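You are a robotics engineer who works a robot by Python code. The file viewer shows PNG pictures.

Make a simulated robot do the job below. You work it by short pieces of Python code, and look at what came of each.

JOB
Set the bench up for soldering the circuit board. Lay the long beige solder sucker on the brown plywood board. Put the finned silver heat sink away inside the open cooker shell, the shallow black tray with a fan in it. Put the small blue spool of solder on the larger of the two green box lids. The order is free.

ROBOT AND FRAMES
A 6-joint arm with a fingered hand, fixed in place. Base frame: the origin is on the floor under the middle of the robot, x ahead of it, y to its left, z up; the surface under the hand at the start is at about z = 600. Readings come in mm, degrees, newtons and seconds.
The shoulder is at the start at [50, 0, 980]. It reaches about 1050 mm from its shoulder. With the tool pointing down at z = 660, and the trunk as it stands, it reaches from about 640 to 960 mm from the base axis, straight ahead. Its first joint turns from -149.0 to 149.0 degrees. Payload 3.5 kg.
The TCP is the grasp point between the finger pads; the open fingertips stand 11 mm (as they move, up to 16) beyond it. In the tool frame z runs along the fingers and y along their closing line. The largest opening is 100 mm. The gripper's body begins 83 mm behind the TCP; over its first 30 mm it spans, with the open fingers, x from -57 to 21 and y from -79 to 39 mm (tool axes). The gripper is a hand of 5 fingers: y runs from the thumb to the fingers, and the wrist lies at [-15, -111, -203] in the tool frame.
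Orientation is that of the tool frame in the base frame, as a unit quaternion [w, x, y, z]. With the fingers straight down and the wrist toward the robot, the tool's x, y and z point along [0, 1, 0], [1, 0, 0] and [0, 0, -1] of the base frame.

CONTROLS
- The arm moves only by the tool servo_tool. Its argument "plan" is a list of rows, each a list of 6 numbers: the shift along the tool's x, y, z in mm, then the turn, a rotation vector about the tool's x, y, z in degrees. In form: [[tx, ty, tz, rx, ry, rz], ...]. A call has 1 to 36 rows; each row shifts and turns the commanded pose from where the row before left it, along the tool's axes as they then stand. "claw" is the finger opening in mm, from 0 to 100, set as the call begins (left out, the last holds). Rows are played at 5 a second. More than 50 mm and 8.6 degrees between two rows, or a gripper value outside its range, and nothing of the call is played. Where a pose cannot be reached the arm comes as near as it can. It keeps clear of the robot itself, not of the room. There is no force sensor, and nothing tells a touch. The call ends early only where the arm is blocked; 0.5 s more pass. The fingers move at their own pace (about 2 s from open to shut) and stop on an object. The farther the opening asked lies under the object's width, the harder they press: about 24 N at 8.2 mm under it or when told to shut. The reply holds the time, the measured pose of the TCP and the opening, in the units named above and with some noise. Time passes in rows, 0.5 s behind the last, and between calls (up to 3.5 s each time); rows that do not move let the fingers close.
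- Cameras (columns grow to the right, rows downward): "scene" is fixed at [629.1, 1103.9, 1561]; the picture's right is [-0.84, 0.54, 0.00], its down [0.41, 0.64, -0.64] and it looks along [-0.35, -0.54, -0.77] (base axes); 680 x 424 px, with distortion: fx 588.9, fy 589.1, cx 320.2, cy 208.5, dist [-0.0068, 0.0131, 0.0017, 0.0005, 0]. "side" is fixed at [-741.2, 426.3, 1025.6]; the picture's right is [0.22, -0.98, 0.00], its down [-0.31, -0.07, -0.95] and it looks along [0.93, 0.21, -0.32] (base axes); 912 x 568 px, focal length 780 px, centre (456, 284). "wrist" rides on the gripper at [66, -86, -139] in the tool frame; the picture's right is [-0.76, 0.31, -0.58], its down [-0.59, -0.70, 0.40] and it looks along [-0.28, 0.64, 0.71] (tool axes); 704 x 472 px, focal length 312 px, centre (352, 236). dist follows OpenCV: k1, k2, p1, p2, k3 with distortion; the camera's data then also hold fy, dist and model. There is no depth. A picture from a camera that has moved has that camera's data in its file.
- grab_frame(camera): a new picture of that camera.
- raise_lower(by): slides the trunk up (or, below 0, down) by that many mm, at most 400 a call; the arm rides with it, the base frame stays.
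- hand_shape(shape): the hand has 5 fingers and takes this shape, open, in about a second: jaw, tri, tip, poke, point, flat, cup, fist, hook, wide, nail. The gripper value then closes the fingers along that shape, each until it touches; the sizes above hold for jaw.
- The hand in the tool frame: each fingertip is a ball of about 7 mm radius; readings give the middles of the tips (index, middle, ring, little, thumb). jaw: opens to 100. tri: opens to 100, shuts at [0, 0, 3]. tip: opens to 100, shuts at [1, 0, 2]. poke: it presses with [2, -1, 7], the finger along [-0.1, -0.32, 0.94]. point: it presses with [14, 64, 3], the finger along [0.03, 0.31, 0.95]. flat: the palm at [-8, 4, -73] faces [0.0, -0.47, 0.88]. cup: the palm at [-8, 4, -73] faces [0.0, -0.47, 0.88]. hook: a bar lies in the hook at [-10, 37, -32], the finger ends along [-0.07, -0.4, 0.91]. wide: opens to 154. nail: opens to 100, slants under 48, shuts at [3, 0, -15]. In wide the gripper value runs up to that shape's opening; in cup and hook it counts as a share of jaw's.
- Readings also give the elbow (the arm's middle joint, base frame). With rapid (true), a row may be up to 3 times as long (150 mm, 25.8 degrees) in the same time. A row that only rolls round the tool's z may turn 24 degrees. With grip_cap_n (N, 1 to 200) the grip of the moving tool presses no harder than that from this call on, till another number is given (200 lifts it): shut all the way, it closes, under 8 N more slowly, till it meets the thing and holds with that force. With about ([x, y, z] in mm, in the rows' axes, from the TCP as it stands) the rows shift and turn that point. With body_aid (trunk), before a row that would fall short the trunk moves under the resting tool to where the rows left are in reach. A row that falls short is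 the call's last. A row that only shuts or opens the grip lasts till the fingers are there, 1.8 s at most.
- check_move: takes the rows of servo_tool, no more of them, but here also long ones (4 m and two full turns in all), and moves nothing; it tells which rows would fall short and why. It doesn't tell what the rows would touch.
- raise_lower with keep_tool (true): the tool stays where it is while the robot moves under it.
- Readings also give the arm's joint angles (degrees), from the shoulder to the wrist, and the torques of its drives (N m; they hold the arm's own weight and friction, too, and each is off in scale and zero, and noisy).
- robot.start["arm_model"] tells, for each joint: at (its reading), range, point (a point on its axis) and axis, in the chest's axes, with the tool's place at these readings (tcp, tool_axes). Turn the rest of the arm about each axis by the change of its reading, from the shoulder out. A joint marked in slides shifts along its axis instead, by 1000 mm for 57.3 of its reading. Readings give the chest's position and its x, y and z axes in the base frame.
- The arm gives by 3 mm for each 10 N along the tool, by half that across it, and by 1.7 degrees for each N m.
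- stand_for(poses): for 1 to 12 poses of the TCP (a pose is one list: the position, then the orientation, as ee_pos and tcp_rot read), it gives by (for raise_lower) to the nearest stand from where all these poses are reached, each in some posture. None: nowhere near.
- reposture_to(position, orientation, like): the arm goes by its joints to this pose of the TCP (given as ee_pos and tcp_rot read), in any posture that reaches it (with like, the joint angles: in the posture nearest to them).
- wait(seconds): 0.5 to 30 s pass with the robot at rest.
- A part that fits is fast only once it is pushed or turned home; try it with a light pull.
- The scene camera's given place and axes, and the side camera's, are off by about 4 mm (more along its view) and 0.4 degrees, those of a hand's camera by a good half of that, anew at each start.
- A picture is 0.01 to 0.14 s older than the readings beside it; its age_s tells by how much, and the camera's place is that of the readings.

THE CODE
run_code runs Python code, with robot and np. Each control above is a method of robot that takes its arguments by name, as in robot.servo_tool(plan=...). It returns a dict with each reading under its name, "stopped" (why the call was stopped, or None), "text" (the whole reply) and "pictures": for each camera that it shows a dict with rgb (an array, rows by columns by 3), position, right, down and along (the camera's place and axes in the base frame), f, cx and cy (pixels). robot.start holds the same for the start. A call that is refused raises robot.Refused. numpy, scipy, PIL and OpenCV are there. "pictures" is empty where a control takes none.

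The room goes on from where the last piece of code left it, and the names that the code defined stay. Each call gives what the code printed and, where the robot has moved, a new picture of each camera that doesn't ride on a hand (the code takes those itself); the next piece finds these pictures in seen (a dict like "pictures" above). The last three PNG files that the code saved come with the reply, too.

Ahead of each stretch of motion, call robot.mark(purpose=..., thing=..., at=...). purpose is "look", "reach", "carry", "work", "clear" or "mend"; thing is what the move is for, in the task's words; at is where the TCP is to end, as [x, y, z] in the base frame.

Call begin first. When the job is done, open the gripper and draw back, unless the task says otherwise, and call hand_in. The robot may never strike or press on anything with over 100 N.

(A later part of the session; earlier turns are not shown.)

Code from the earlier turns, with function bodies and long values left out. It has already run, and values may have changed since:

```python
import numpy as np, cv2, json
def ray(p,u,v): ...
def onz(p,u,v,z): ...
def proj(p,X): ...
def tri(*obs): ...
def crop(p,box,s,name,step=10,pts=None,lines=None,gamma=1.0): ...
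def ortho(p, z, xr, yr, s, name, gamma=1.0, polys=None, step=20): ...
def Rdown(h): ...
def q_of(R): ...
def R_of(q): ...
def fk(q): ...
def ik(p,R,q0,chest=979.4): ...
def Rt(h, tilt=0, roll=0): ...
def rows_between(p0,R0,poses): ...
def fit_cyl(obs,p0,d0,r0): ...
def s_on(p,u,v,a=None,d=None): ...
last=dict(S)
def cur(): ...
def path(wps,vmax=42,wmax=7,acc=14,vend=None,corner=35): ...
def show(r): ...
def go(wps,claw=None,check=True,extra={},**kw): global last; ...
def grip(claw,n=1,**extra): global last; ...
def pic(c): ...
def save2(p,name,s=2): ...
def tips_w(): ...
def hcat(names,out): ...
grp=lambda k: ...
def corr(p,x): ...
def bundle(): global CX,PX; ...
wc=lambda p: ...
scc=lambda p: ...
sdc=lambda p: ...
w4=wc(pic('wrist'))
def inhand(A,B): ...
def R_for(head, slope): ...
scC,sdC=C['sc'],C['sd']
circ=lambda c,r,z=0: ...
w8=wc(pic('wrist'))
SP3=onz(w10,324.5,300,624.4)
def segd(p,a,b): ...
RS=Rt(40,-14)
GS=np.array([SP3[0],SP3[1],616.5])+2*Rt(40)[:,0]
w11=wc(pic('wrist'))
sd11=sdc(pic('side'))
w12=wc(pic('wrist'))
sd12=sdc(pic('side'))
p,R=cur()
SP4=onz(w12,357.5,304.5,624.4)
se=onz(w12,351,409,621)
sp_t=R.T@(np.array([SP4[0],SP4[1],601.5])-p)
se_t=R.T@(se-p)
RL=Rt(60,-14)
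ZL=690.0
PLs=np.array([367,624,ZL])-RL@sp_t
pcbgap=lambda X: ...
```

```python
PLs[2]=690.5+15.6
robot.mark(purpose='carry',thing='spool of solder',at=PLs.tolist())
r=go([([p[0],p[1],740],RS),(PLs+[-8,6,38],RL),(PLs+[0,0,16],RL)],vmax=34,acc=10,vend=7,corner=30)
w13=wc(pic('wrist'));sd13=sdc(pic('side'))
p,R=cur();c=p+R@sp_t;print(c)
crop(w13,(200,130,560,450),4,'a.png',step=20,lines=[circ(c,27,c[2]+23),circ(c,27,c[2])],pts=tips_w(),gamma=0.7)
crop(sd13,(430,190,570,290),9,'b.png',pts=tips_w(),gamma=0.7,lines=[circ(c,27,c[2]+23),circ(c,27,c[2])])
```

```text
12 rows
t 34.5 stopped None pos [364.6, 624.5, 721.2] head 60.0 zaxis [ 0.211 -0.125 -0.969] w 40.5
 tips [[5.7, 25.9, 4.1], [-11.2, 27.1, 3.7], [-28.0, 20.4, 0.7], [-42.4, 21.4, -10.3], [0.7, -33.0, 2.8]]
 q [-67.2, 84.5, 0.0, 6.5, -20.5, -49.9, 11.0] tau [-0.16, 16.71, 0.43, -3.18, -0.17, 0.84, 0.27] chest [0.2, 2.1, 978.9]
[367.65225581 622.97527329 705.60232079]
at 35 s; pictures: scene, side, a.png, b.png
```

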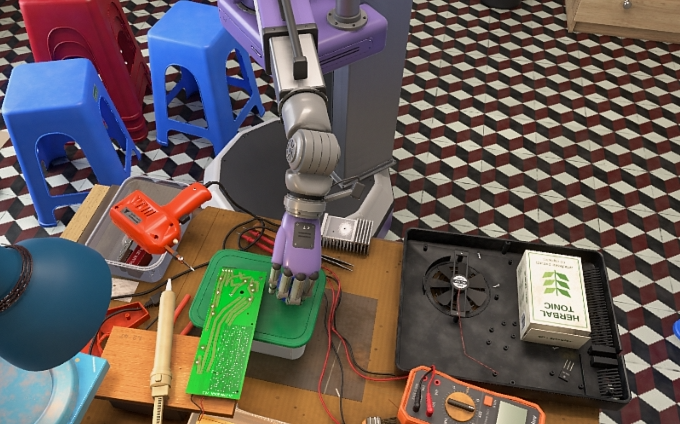

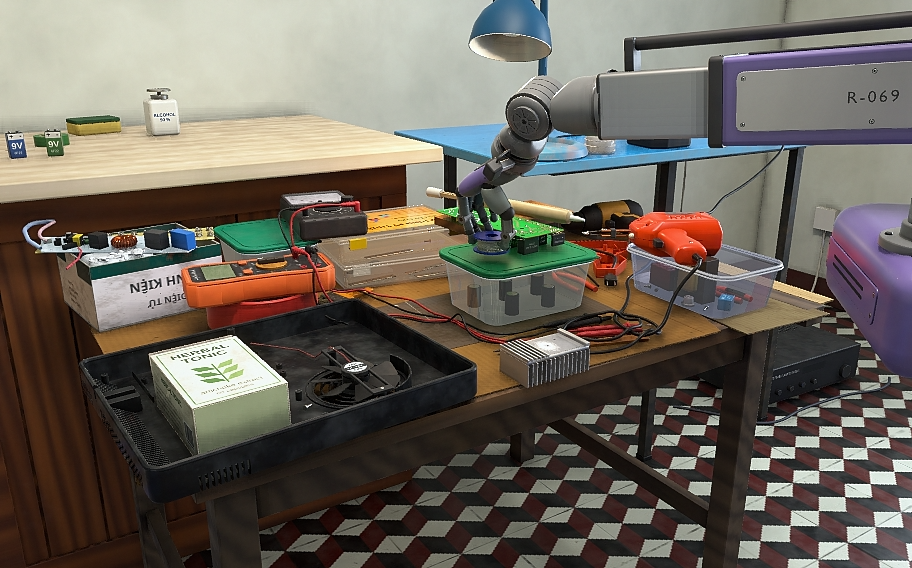

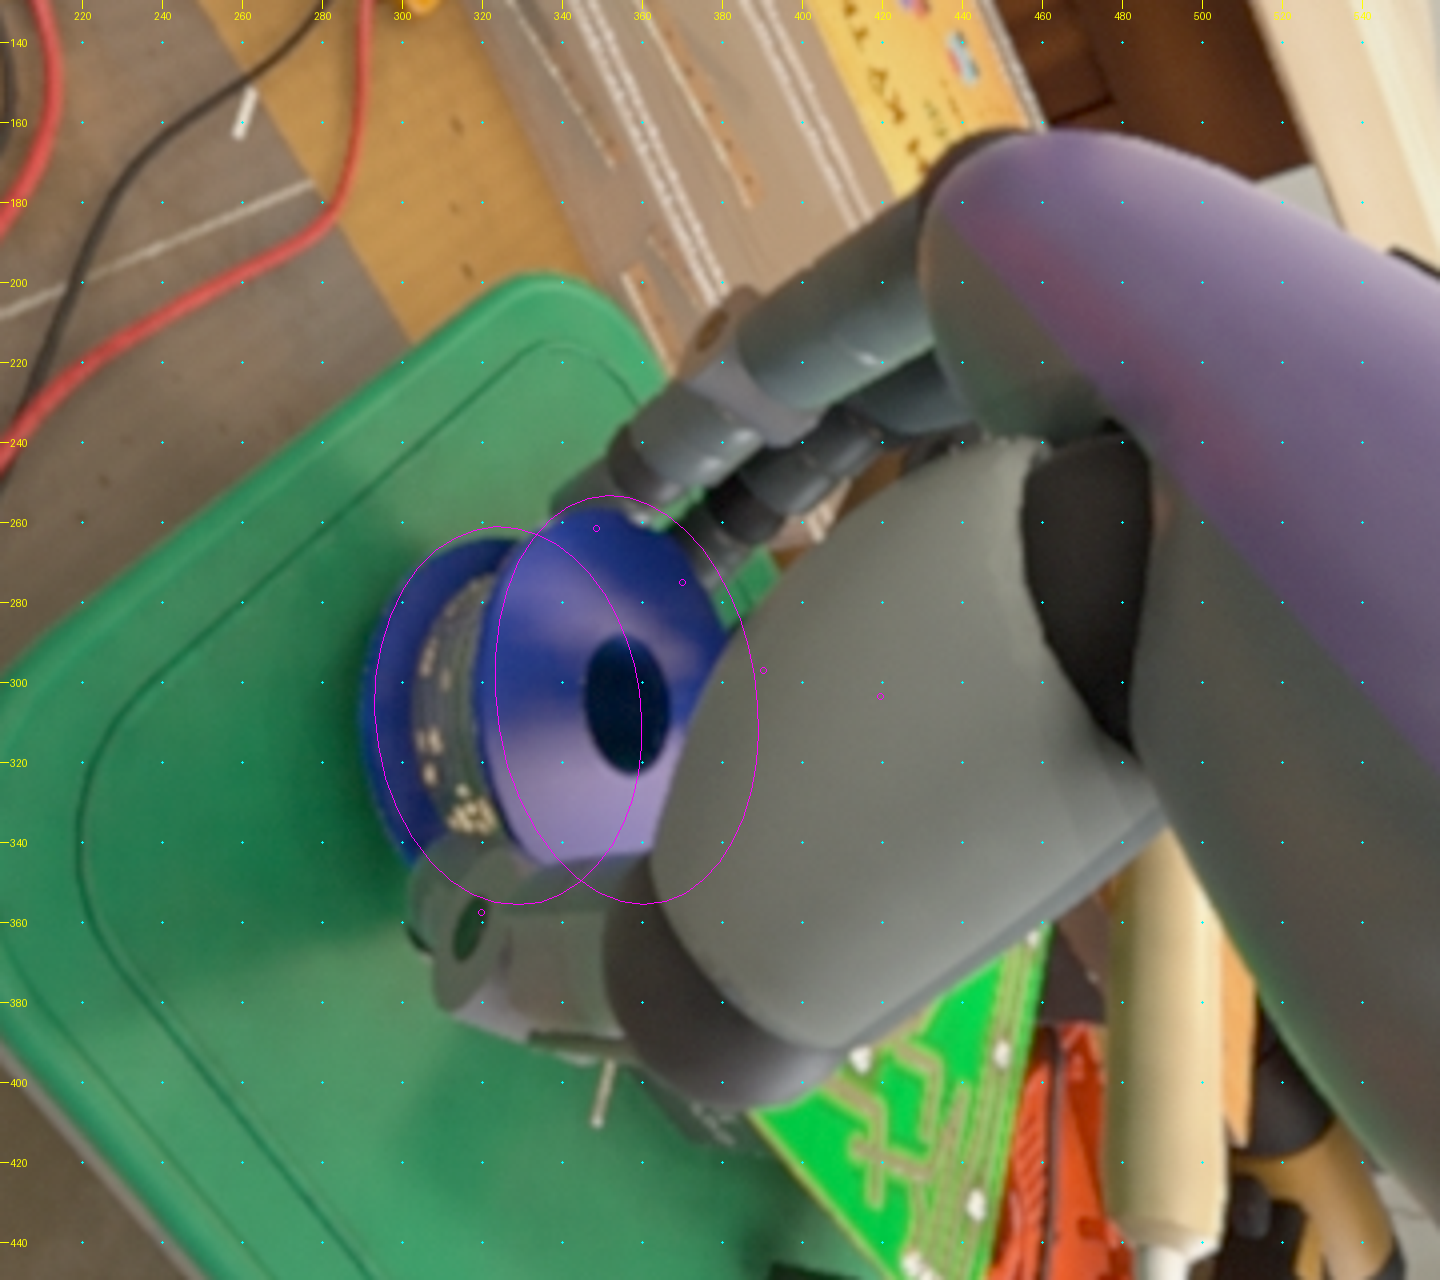

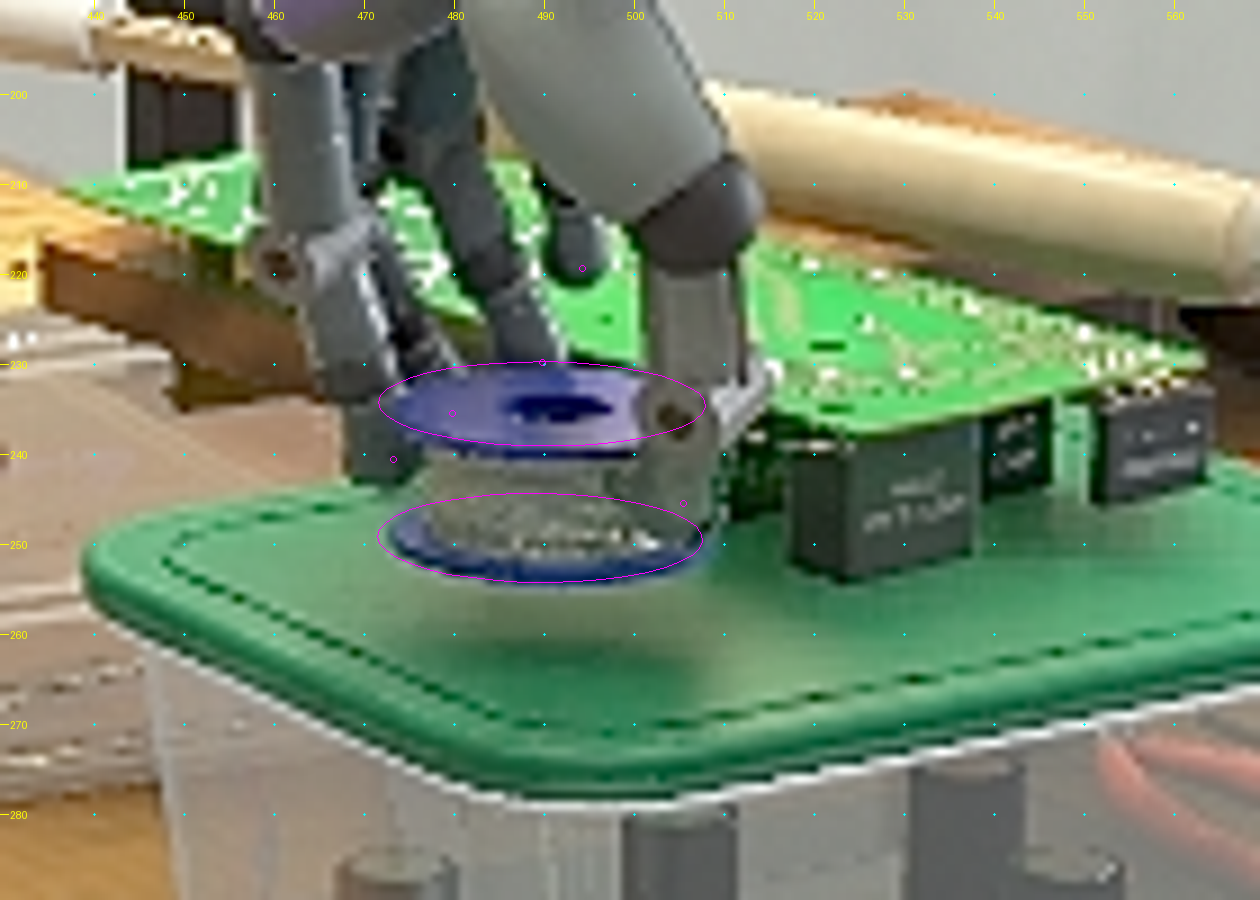

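```python
PLs[2]=706.0
robot.mark(purpose='carry',thing='spool of solder',at=PLs.tolist())
r=go([(PLs,RL)],vmax=8,wmax=2,acc=6,vend=2.5)
sd14=sdc(pic('side'));p,R=cur();c=p+R@sp_t;print(c)
crop(sd14,(450,215,540,285),9,'c1.png',gamma=0.7,lines=[circ(c,27,c[2])])
robot.mark(purpose='clear',thing='spool of solder',at=(PLs+[0,0,60]).tolist())
r=grip(68)
w15=wc(pic('wrist'));sd15=sdc(pic('side'))
crop(sd15,(450,215,540,285),9,'c2.png',gamma=0.7,lines=[circ(c,27,c[2])]);hcat(['c1.png','c2.png'],'b.png')
crop(w15,(200,130,560,450),4,'a.png',step=20,lines=[circ(c,27,c[2]+23),circ(c,27,c[2])],pts=tips_w(),gamma=0.7)
```

```text
5 rows
t 35.8 stopped None pos [363.3, 627.3, 708.0] head 60.0 zaxis [ 0.211 -0.125 -0.969] w 40.9
 tips [[5.7, 25.9, 4.1], [-11.2, 27.1, 3.7], [-28.0, 20.4, 0.7], [-42.4, 21.4, -10.3], [0.1, -33.3, 3.3]]
 q [-67.3, 83.2, 0.0, 6.7, -21.1, -48.7, 11.8] tau [-0.79, 14.62, 0.41, -3.13, 0.02, 0.53, 0.35] chest [0.2, 1.9, 978.9]
[366.35225581 625.77527329 692.40232079]
t 37.2 stopped None pos [365.3, 627.0, 706.8] head 60.0 zaxis [ 0.211 -0.125 -0.969] w 68.3
 tips [[7.0, 40.7, 3.9], [-11.8, 41.2, 4.2], [-27.7, 40.8, 0.2], [-41.3, 40.7, -14.7], [-0.1, -43.9, 2.9]]
 q [-67.3, 83.1, 0.0, 6.7, -21.1, -48.7, 11.8] tau [0.13, 16.46, 0.56, -3.39, -0.06, 0.64, 0.29] chest [0.2, 2.0, 978.9]
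at 37 s; pictures: scene, side, b.png, a.png
```

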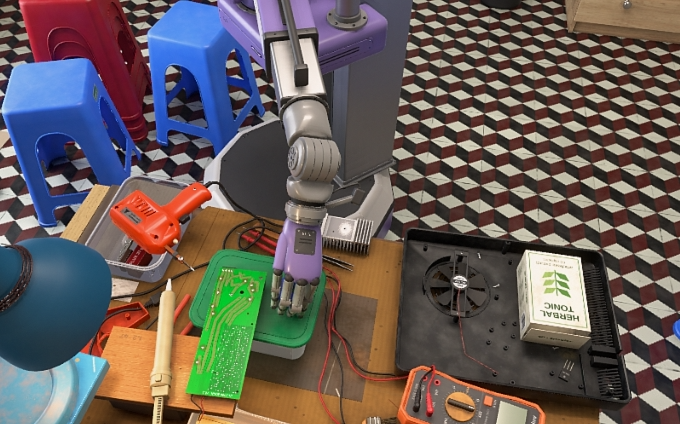

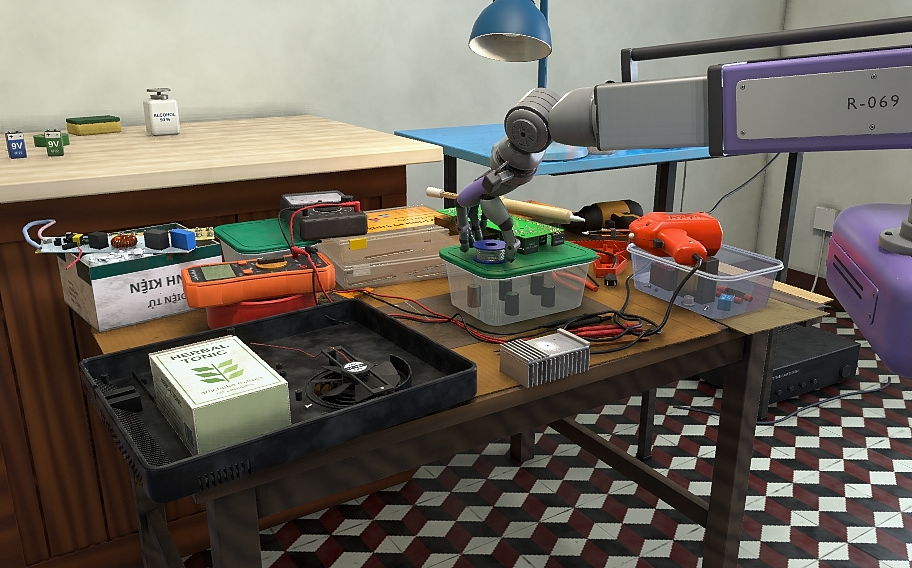

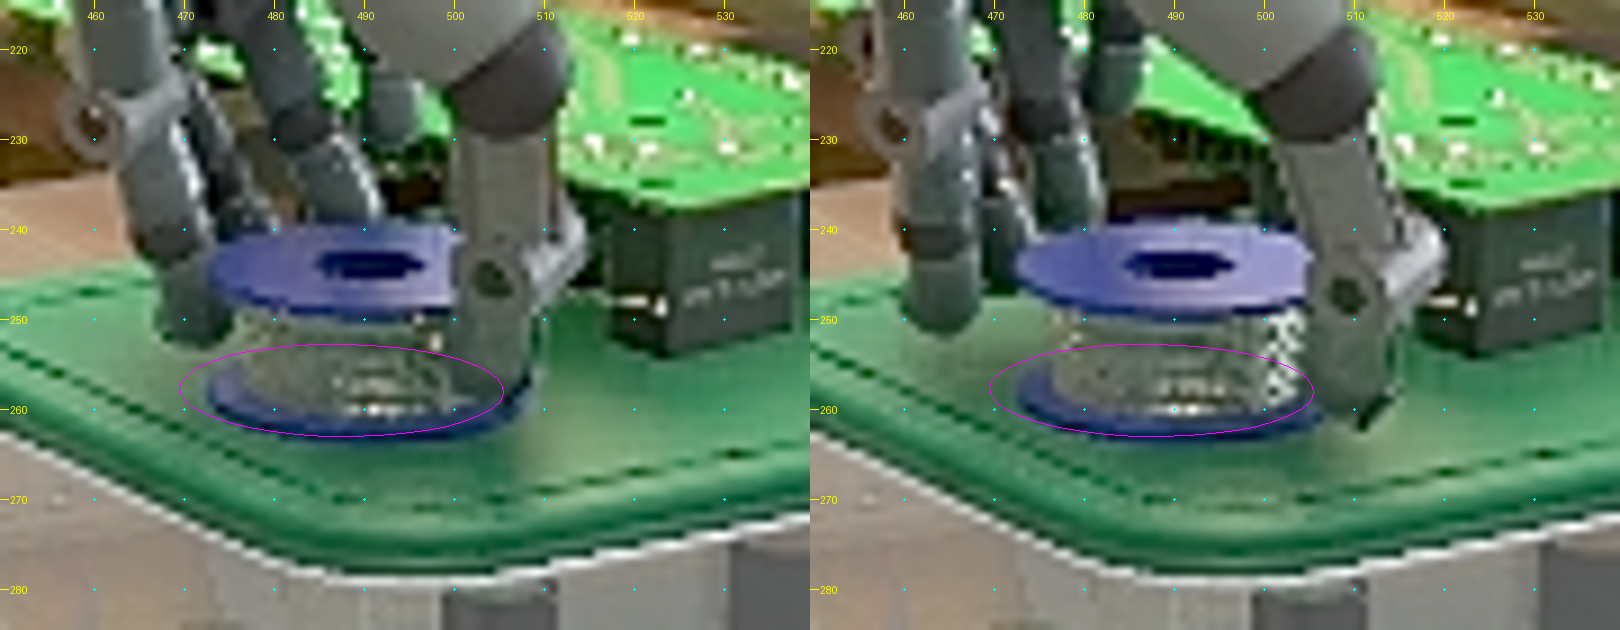

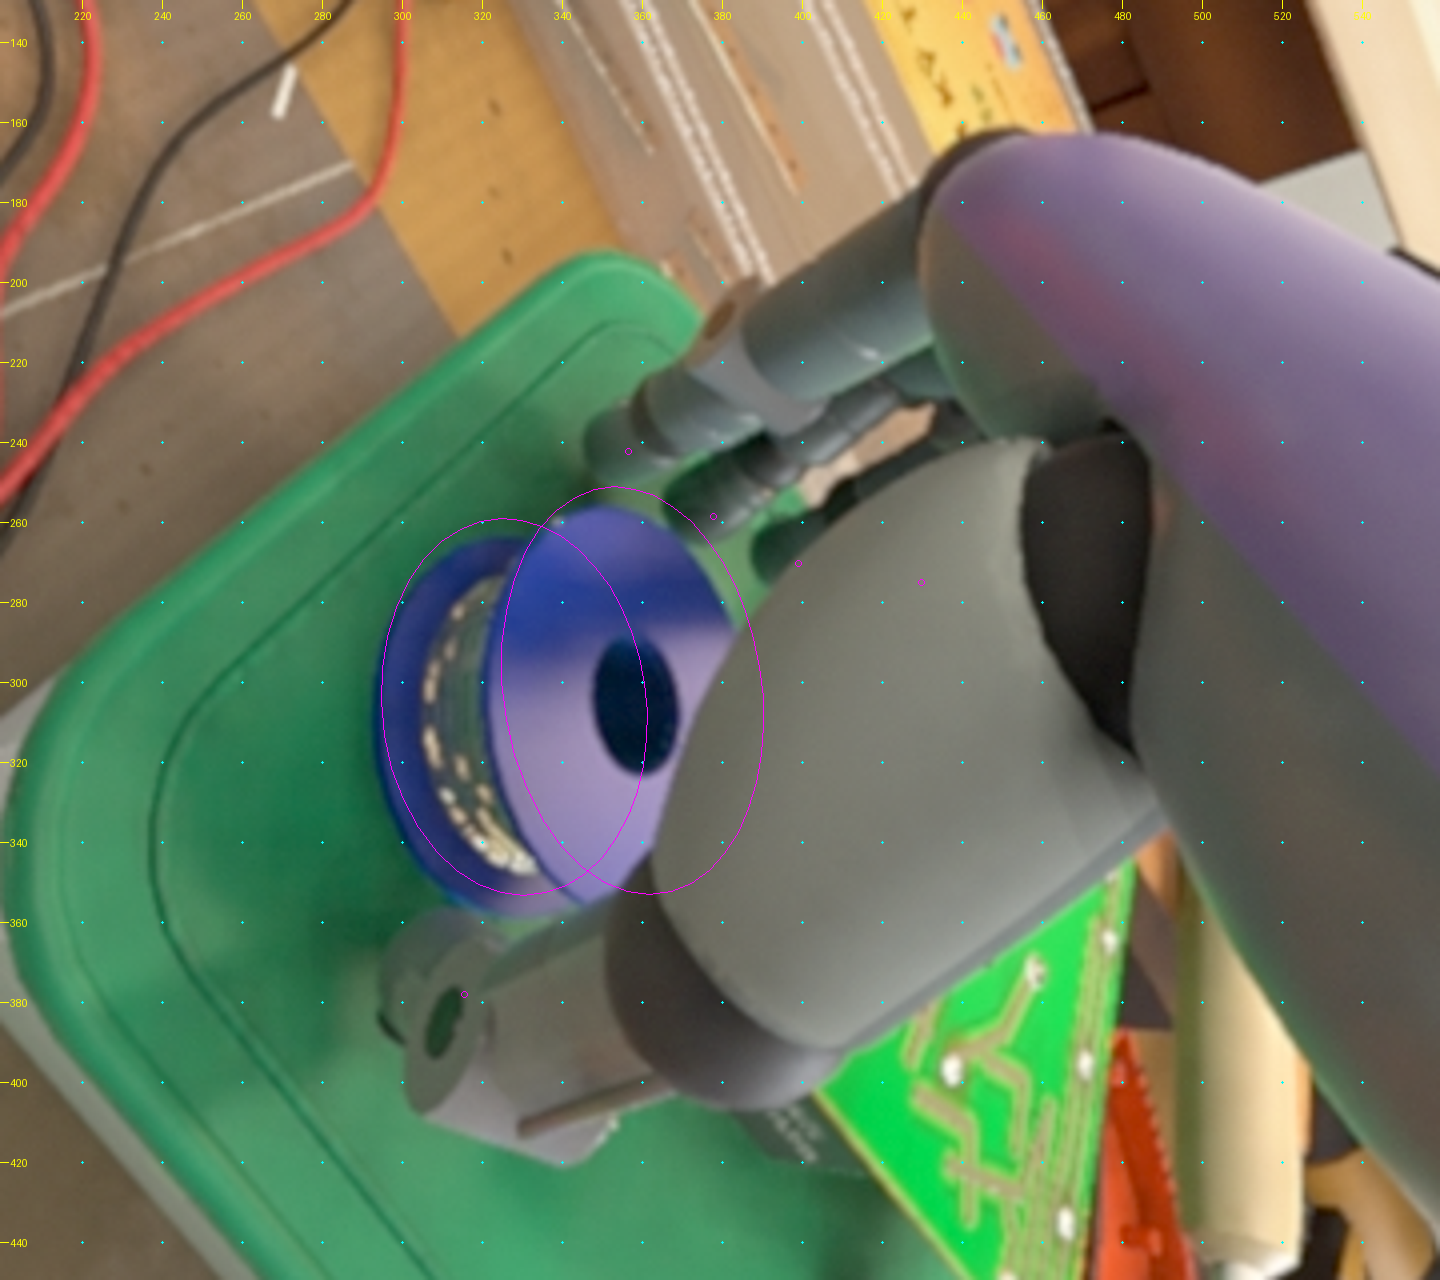

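```python
HA=tri((scC,372.5,220.5),(sdC,528,360));HB=tri((scC,368.5,243),(sdC,500,344));HBb=tri((scC,367.5,254.5),(sdC,499.7,371));HC=tri((scC,324.5,212.5),(sdC,589,342.5));HD=tri((scC,318.7,234.5),(sdC,559,328))
print(HA,HB,HBb,HC,HD)
sc15=scc(seen['scene'])
ortho(scC,635.4,(100,300),(420,620),4,'c1.png');ortho(sdC,635.4,(100,300),(420,620),4,'c2.png');hcat(['c1.png','c2.png'],'a.png')
ortho(sc15,606,(40,320),(660,960),3,'c1.png',gamma=0.55);ortho(w4,606,(40,320),(660,960),3,'c2.png',gamma=0.55);hcat(['c1.png','c2.png'],'b.png')
ortho(w8,606,(40,320),(660,960),3,'c1.png',gamma=0.55);ortho(sc15,643,(40,320),(660,960),3,'c2.png',gamma=0.55);hcat(['c1.png','c2.png'],'c.png')
```

```text
(array([128.3, 530.3, 638.3]), [0.2, 0.2]) (array([168.5, 571.9, 638.8]), [0.0, 0.0]) (array([168.4, 572.1, 601. ]), [0.4, 0.4]) (array([198.7, 461.2, 638.8]), [0.5, 0.5]) (array([239.4, 503.2, 639.4]), [0.8, 0.8])
at 37 s; pictures: a.png, b.png, c.png
```

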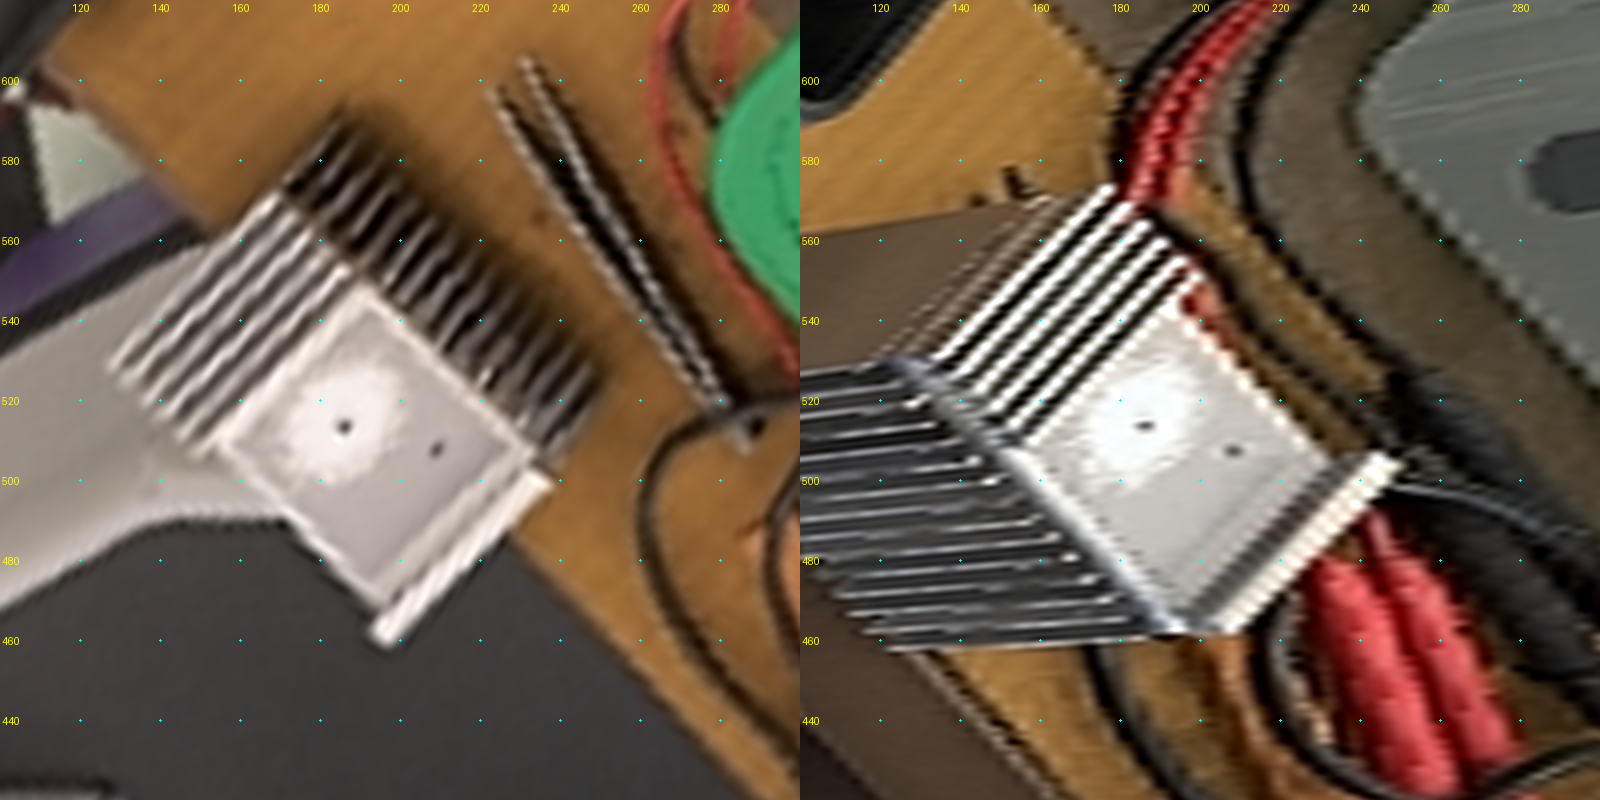

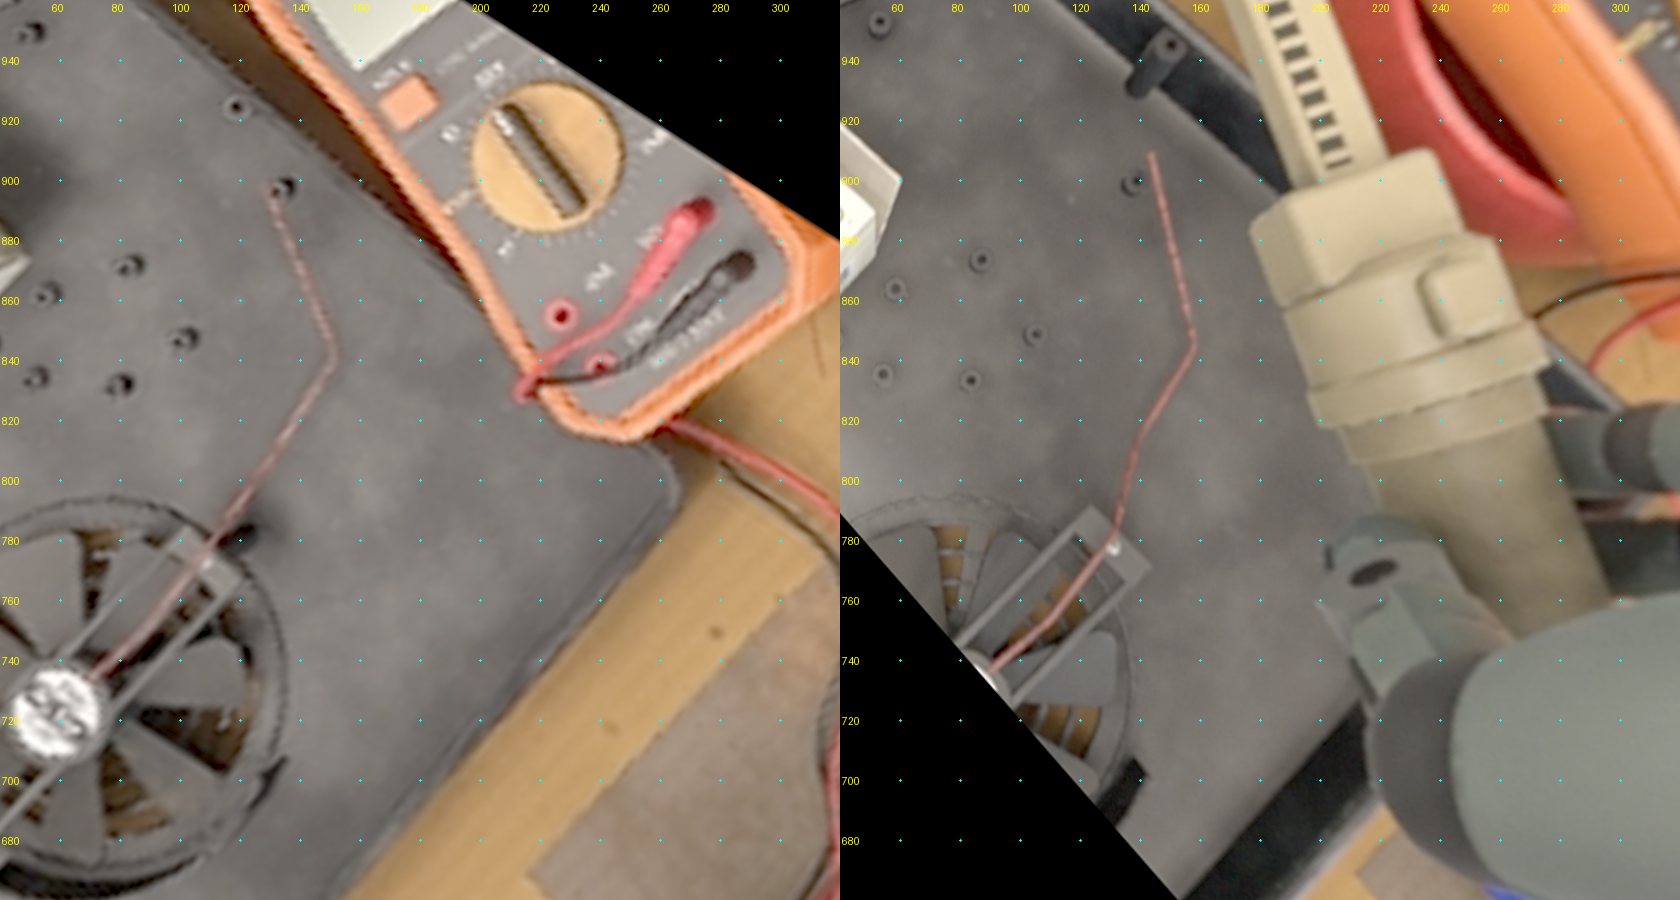

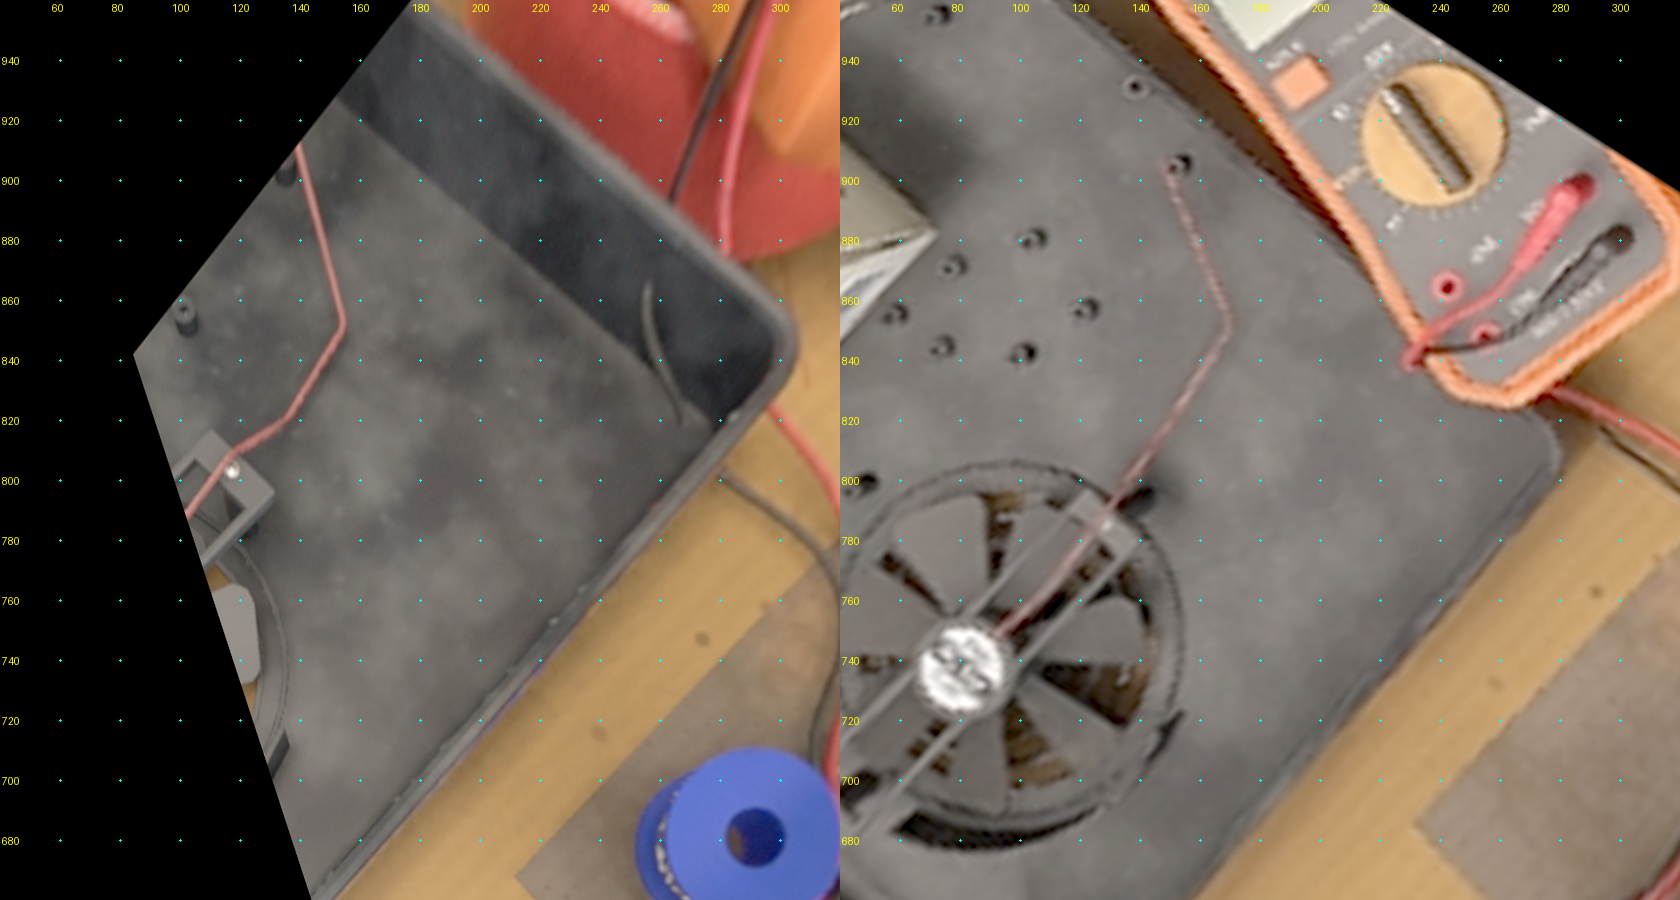

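```python
HS=(HA[0]+HB[0]+HC[0]+HD[0])/4; d=(HB[0]-HA[0])+(HD[0]-HC[0]); d2=(HA[0]-HC[0])+(HB[0]-HD[0]); print(HS,np.degrees(np.arctan2(d[1],d[0])),np.degrees(np.arctan2(d2[1],d2[0]))-90)
k1=tri((sc15,464.5,353.3),(w4,240,306),(w8,142.5,64.5));k0=tri((w4,242,347),(w8,96,78.5));k2=tri((sc15,497.5,372.5),(w4,185,261));br=tri((w8,73.5,103),(w4,273.5,381.5))
print(k0,k1,k2,br)
# walls: foot of far wall and right wall, rim
fw=[onz(w8,u,v,605.5) for u,v in [(175,25),(215,85),(258,150)]];print(np.round(fw,1))
fw4=[onz(w4,u,v,605.5) for u,v in [(20,215),(120,233),(220,248)]];print(np.round(fw4,1))
rw=[onz(w4,u,v,605.5) for u,v in [(349,400),(351,460)]];print(np.round(rw,1))
crop(w8,(0,0,330,360),4,'a.png',step=20,gamma=0.5)
crop(w4,(150,220,420,472),5,'b.png',step=20,gamma=0.5)
RH=Rt(46,-8)
for ch in (1099,1119,1139):
    print(ch,[ (ik(p,R,last['joint angles'],ch)[0][[1,3,5]].tolist()) for p,R in [([184,517,627],RH),([184,517,705],RH),([250,560,750],RH),([202,803,632],Rt(45,-8))]])
```

```text
[183.725 516.65  638.825] 45.94033261431857 45.71846906942241
(array([136.4, 813.6, 615.6]), [0.2, 0.2]) (array([155.7, 843.7, 615.4]), [0.8, 1.0, 1.1]) (array([137.9, 902.9, 625.9]), [0.4, 0.4]) (array([134.5, 775.9, 635.7]), [0.0, 0.0])
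[[164.2 909.3 605.5]
 [204.5 873.1 605.5]
 [251.9 830.1 605.5]]
[[  67.  1000.   605.5]
 [ 114.6  957.3  605.5]
 [ 178.1  904.8  605.5]]
[[191.4 703.9 605.5]
 [157.8 667.2 605.5]]
1099 [[59.0, 2.5, -40.9], [66.8, 0.5, -46.8], [73.7, 2.5, -48.5], [70.2, 17.4, -50.7]]
1119 [[57.1, 3.1, -39.6], [64.7, 0.9, -45.2], [71.6, 2.8, -46.8], [68.8, 17.8, -49.6]]
1139 [[55.4, 3.8, -38.4], [62.7, 1.5, -43.6], [69.6, 3.2, -45.1], [67.5, 18.2, -48.5]]
at 37 s; pictures: a.png, b.png
```

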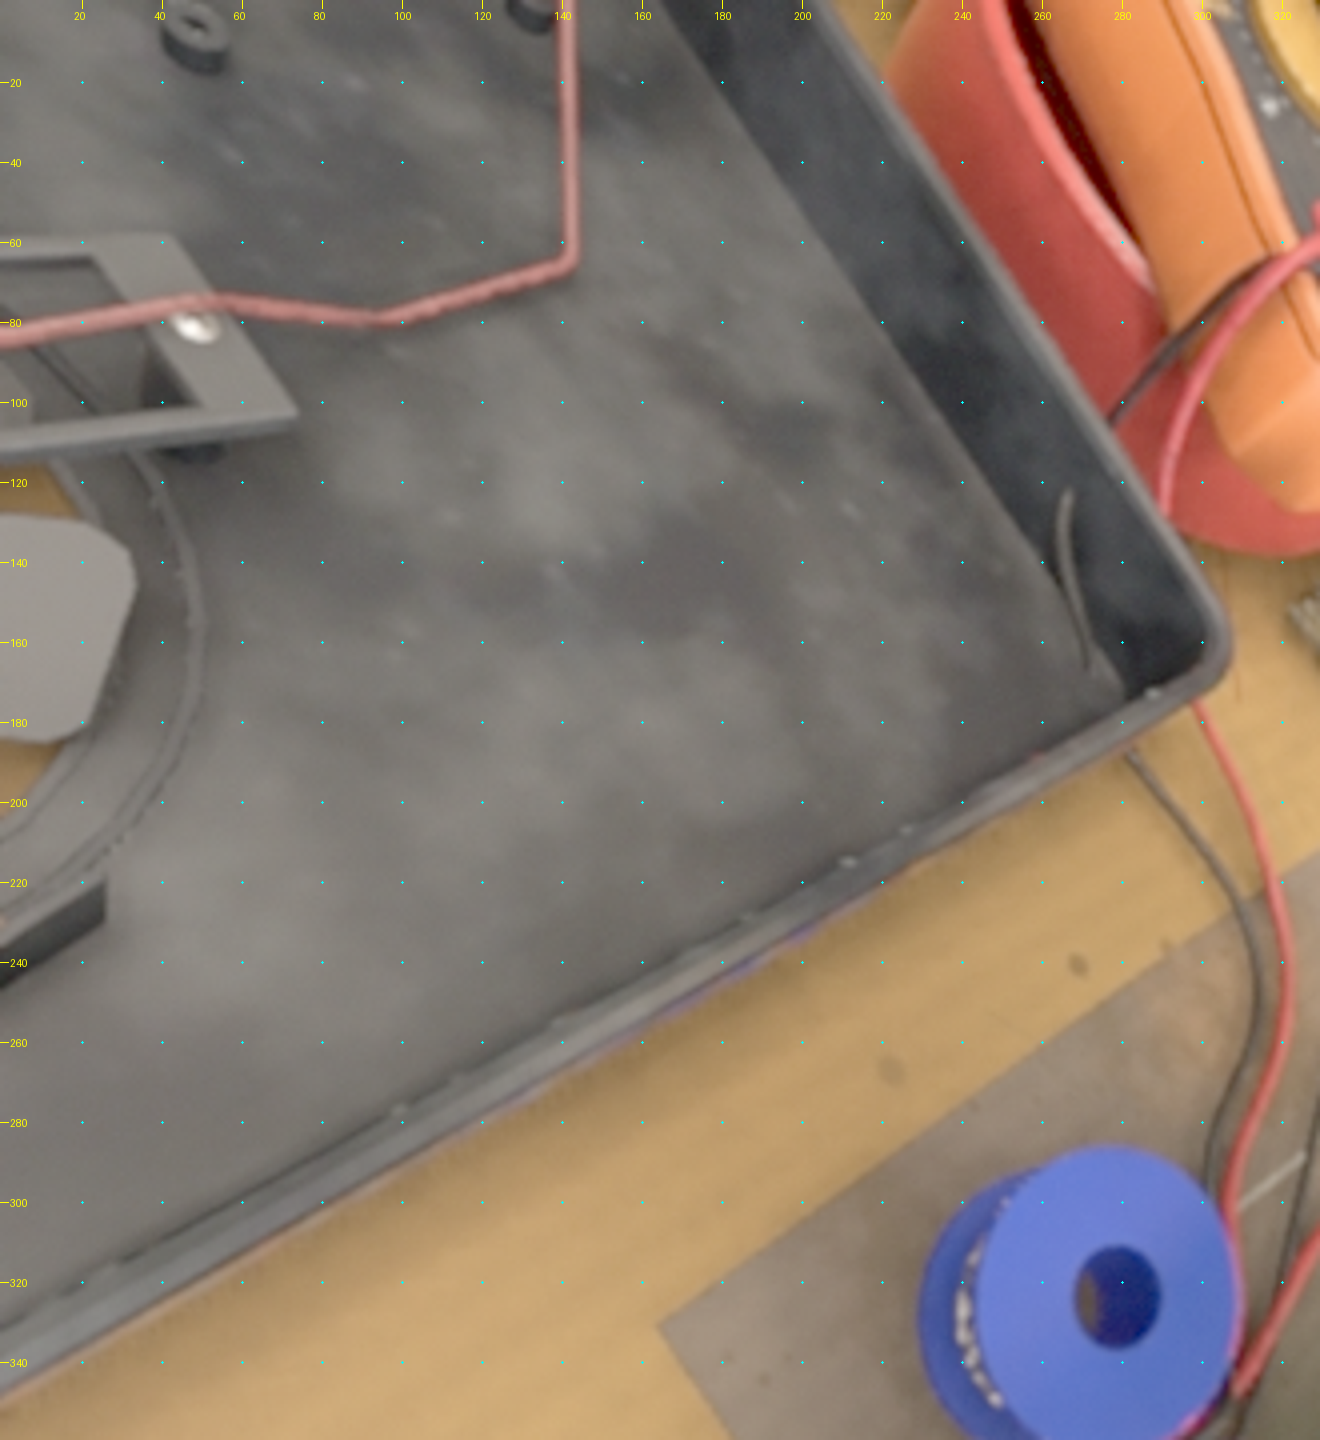

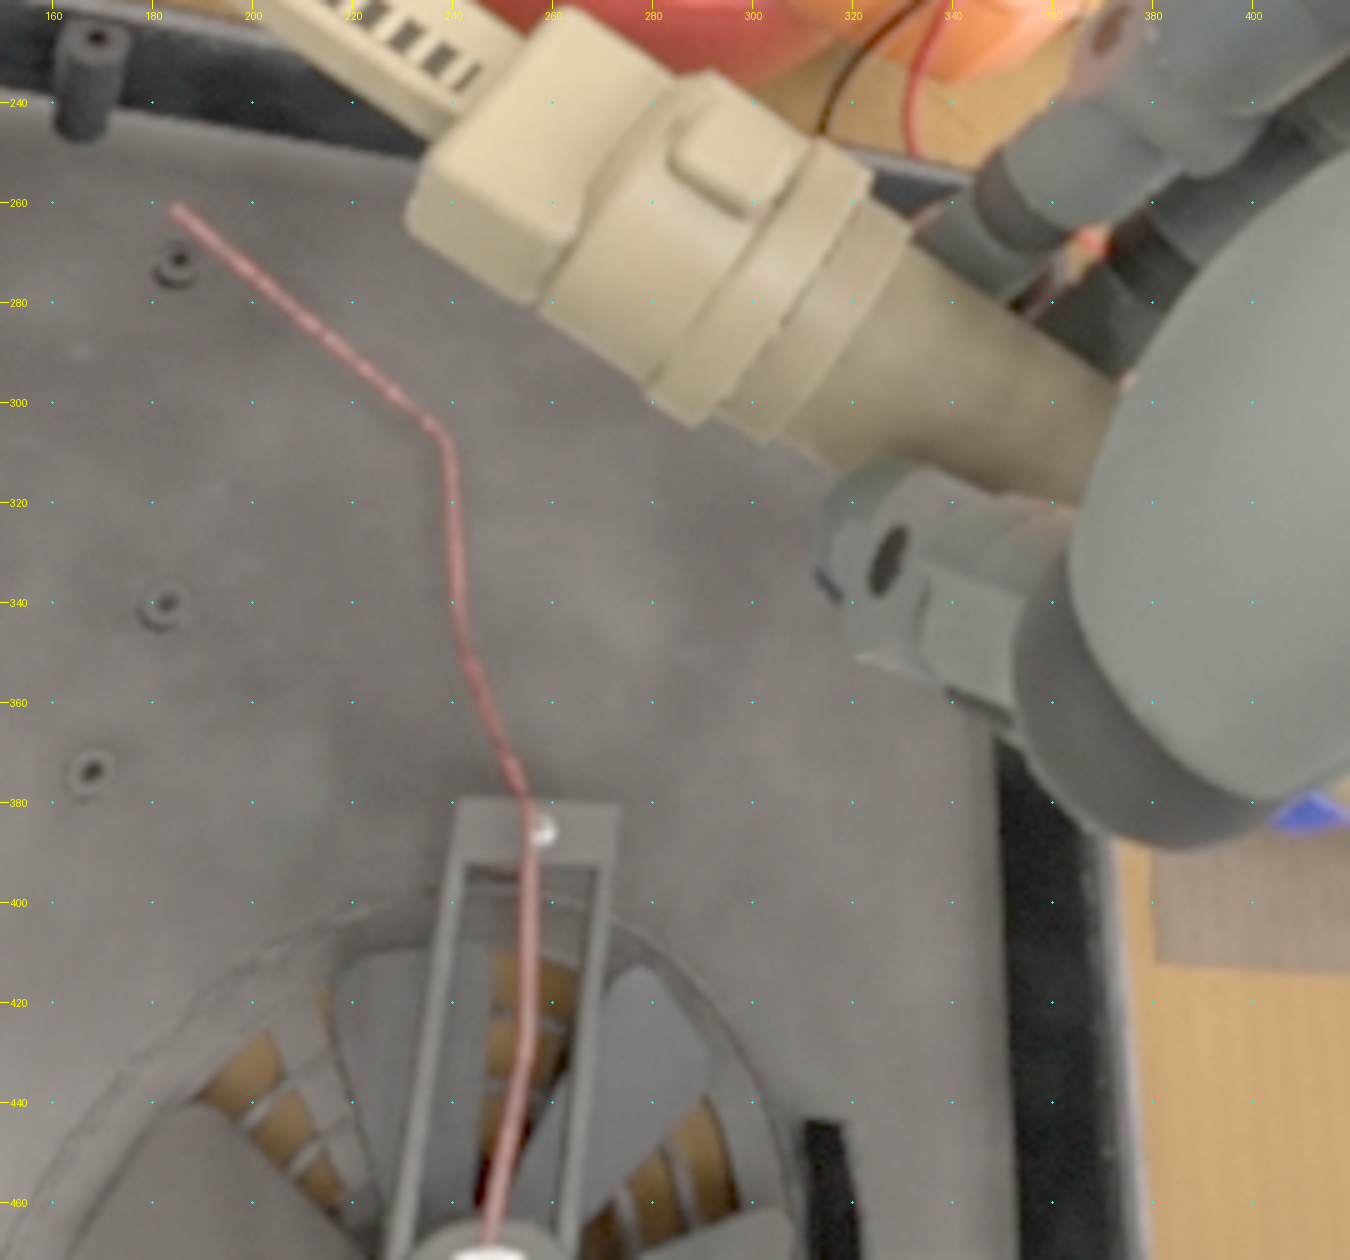

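```python
O=np.array([283,812.]);U=np.array([np.cos(np.radians(138.8)),np.sin(np.radians(138.8))]);V=np.array([-U[1],U[0]])
uv=lambda X:(round(float((X[:2]-O)@U),1),round(float((X[:2]-O)@V),1))
for z in (604,606,608):
    print(z,'far foot',[uv(onz(w8,u,v,z)) for u,v in [(165,0),(215,73),(260,142)]],[uv(onz(w4,u,v,z)) for u,v in [(152,238.5),(228,251)]],'right foot',[uv(onz(w4,u,v,z)) for u,v in [(348.5,370),(353,465)]],[uv(onz(sdC,u,v,z)) for u,v in [(400,346),(440,370.5)]])
for z in (641,643,645):
    print(z,'far rim in',[uv(onz(w8,u,v,z)) for u,v in [(202,0),(250,70),(296,140)]],[uv(onz(w4,u,v,z)) for u,v in [(180,226),(335,253.5)]],'right rim in',[uv(onz(w8,u,v,z)) for u,v in [(40,310),(140,256),(225,207)]],[uv(onz(w4,u,v,z)) for u,v in [(370,400),(376,465)]])
print('wire',uv(k0[0]),uv(k1[0]),uv(k2[0]),'bridge',uv(br[0]))
print('lead top',tri((sc15,433,365),(w8,305,72)),tri((sc15,433,365),(w8,296,100)),uv(tri((sc15,433,365),(w8,305,72))[0]))
print('meter corner',uv(onz(sc15,421,365,690)),uv(onz(sc15,460,380,690)))
```

```text
604 far foot [(176.4, -2.9), (110.3, -3.7), (41.6, -2.2)] [(198.5, 0.9), (131.9, 0.4)] right foot [(-4.5, 113.5), (-4.0, 195.7)] [(-8.7, 116.2), (-7.5, 214.5)]
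606 far foot [(174.7, -1.0), (109.2, -1.8), (41.1, -0.3)] [(198.4, 1.9), (132.2, 1.3)] right foot [(-3.3, 113.7), (-2.7, 195.4)] [(-6.3, 120.3), (-5.0, 218.1)]
608 far foot [(173.0, 0.9), (108.1, 0.1), (40.6, 1.6)] [(198.3, 2.8), (132.6, 2.3)] right foot [(-2.0, 113.9), (-1.5, 195.1)] [(-3.8, 124.3), (-2.5, 221.6)]
641 far rim in [(146.6, -0.6), (87.9, -3.3), (22.6, -4.1)] [(179.3, 2.3), (27.7, -1.0)] right rim in [(2.3, 193.0), (1.6, 149.9), (2.4, 91.6)] [(-3.5, 143.2), (-4.4, 192.5)]
643 far rim in [(144.9, 1.6), (86.9, -1.0), (22.2, -1.8)] [(179.4, 3.4), (28.8, 0.0)] right rim in [(2.1, 193.2), (1.4, 150.5), (2.2, 92.9)] [(-2.1, 143.2), (-3.0, 192.2)]
645 far rim in [(143.2, 3.9), (85.8, 1.2), (21.8, 0.5)] [(179.4, 4.4), (30.0, 1.1)] right rim in [(1.9, 193.4), (1.2, 151.1), (2.0, 94.2)] [(-0.7, 143.2), (-1.6, 191.8)]
wire (111.4, 95.4) (116.7, 60.0) (169.1, 27.2) bridge (88.0, 125.0)
lead top (array([245. , 851.1, 685.1]), [1.6, 1.6]) (array([244.4, 843.3, 669.3]), [5.2, 5.2]) (54.3, -4.4)
meter corner (33.3, -10.1) (94.2, -26.1)
at 37 s; pictures: none, as the robot has not moved
```

```python
p,R=cur()
robot.mark(purpose='clear',thing='spool of solder',at=(p+[0,0,135]).tolist())
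r=robot.raise_lower(by=135);last=r;show(r)
RH=Rt(46,-8);GH=np.array([HS[0],HS[1],626.5])
robot.mark(purpose='reach',thing='heat sink',at=GH.tolist())
r=go([([235,556,745],Rt(49,-9)),(GH+[0,0,62],RH)],claw=82,extra={'grip_cap_n':22},corner=45)
w16=wc(pic('wrist'));sd16=sdc(pic('side'));sc16=scc(pic('scene'))
top=[HA[0],HB[0],HD[0],HC[0],HA[0]]
crop(w16,(0,0,704,472),2,'a.png',step=20,lines=[top,[HB[0],HBb[0]]])
```

```text
t 39.3 stopped None pos [364.7, 627.2, 840.2] head 60.0 zaxis [ 0.211 -0.125 -0.969] w 67.7
 tips [[7.0, 40.7, 3.9], [-11.8, 41.2, 4.2], [-27.7, 40.8, 0.2], [-43.1, 42.1, -15.4], [0.6, -42.5, 3.0]]
 q [-67.3, 83.1, 0.0, 6.7, -21.0, -48.6, 11.8] tau [0.13, 16.61, 0.55, -3.42, -0.02, 0.52, 0.24] chest [0.2, 1.8, 1113.2]
10 rows
t 41.9 stopped None pos [183.4, 516.6, 689.2] head 46.1 zaxis [ 0.096 -0.093 -0.991] w 82.9
 tips [[6.5, 47.3, 2.2], [-10.4, 47.8, 4.1], [-28.0, 48.4, -0.4], [-43.5, 47.3, -16.6], [-0.1, -49.4, 2.9]]
 q [-83.9, 63.7, 0.0, 1.0, -40.8, -44.0, 60.4] tau [0.47, 12.22, 0.62, -11.37, -0.23, 0.26, 0.29] chest [-0.3, 1.5, 1113.2]
at 42 s; pictures: scene, side, a.png
```

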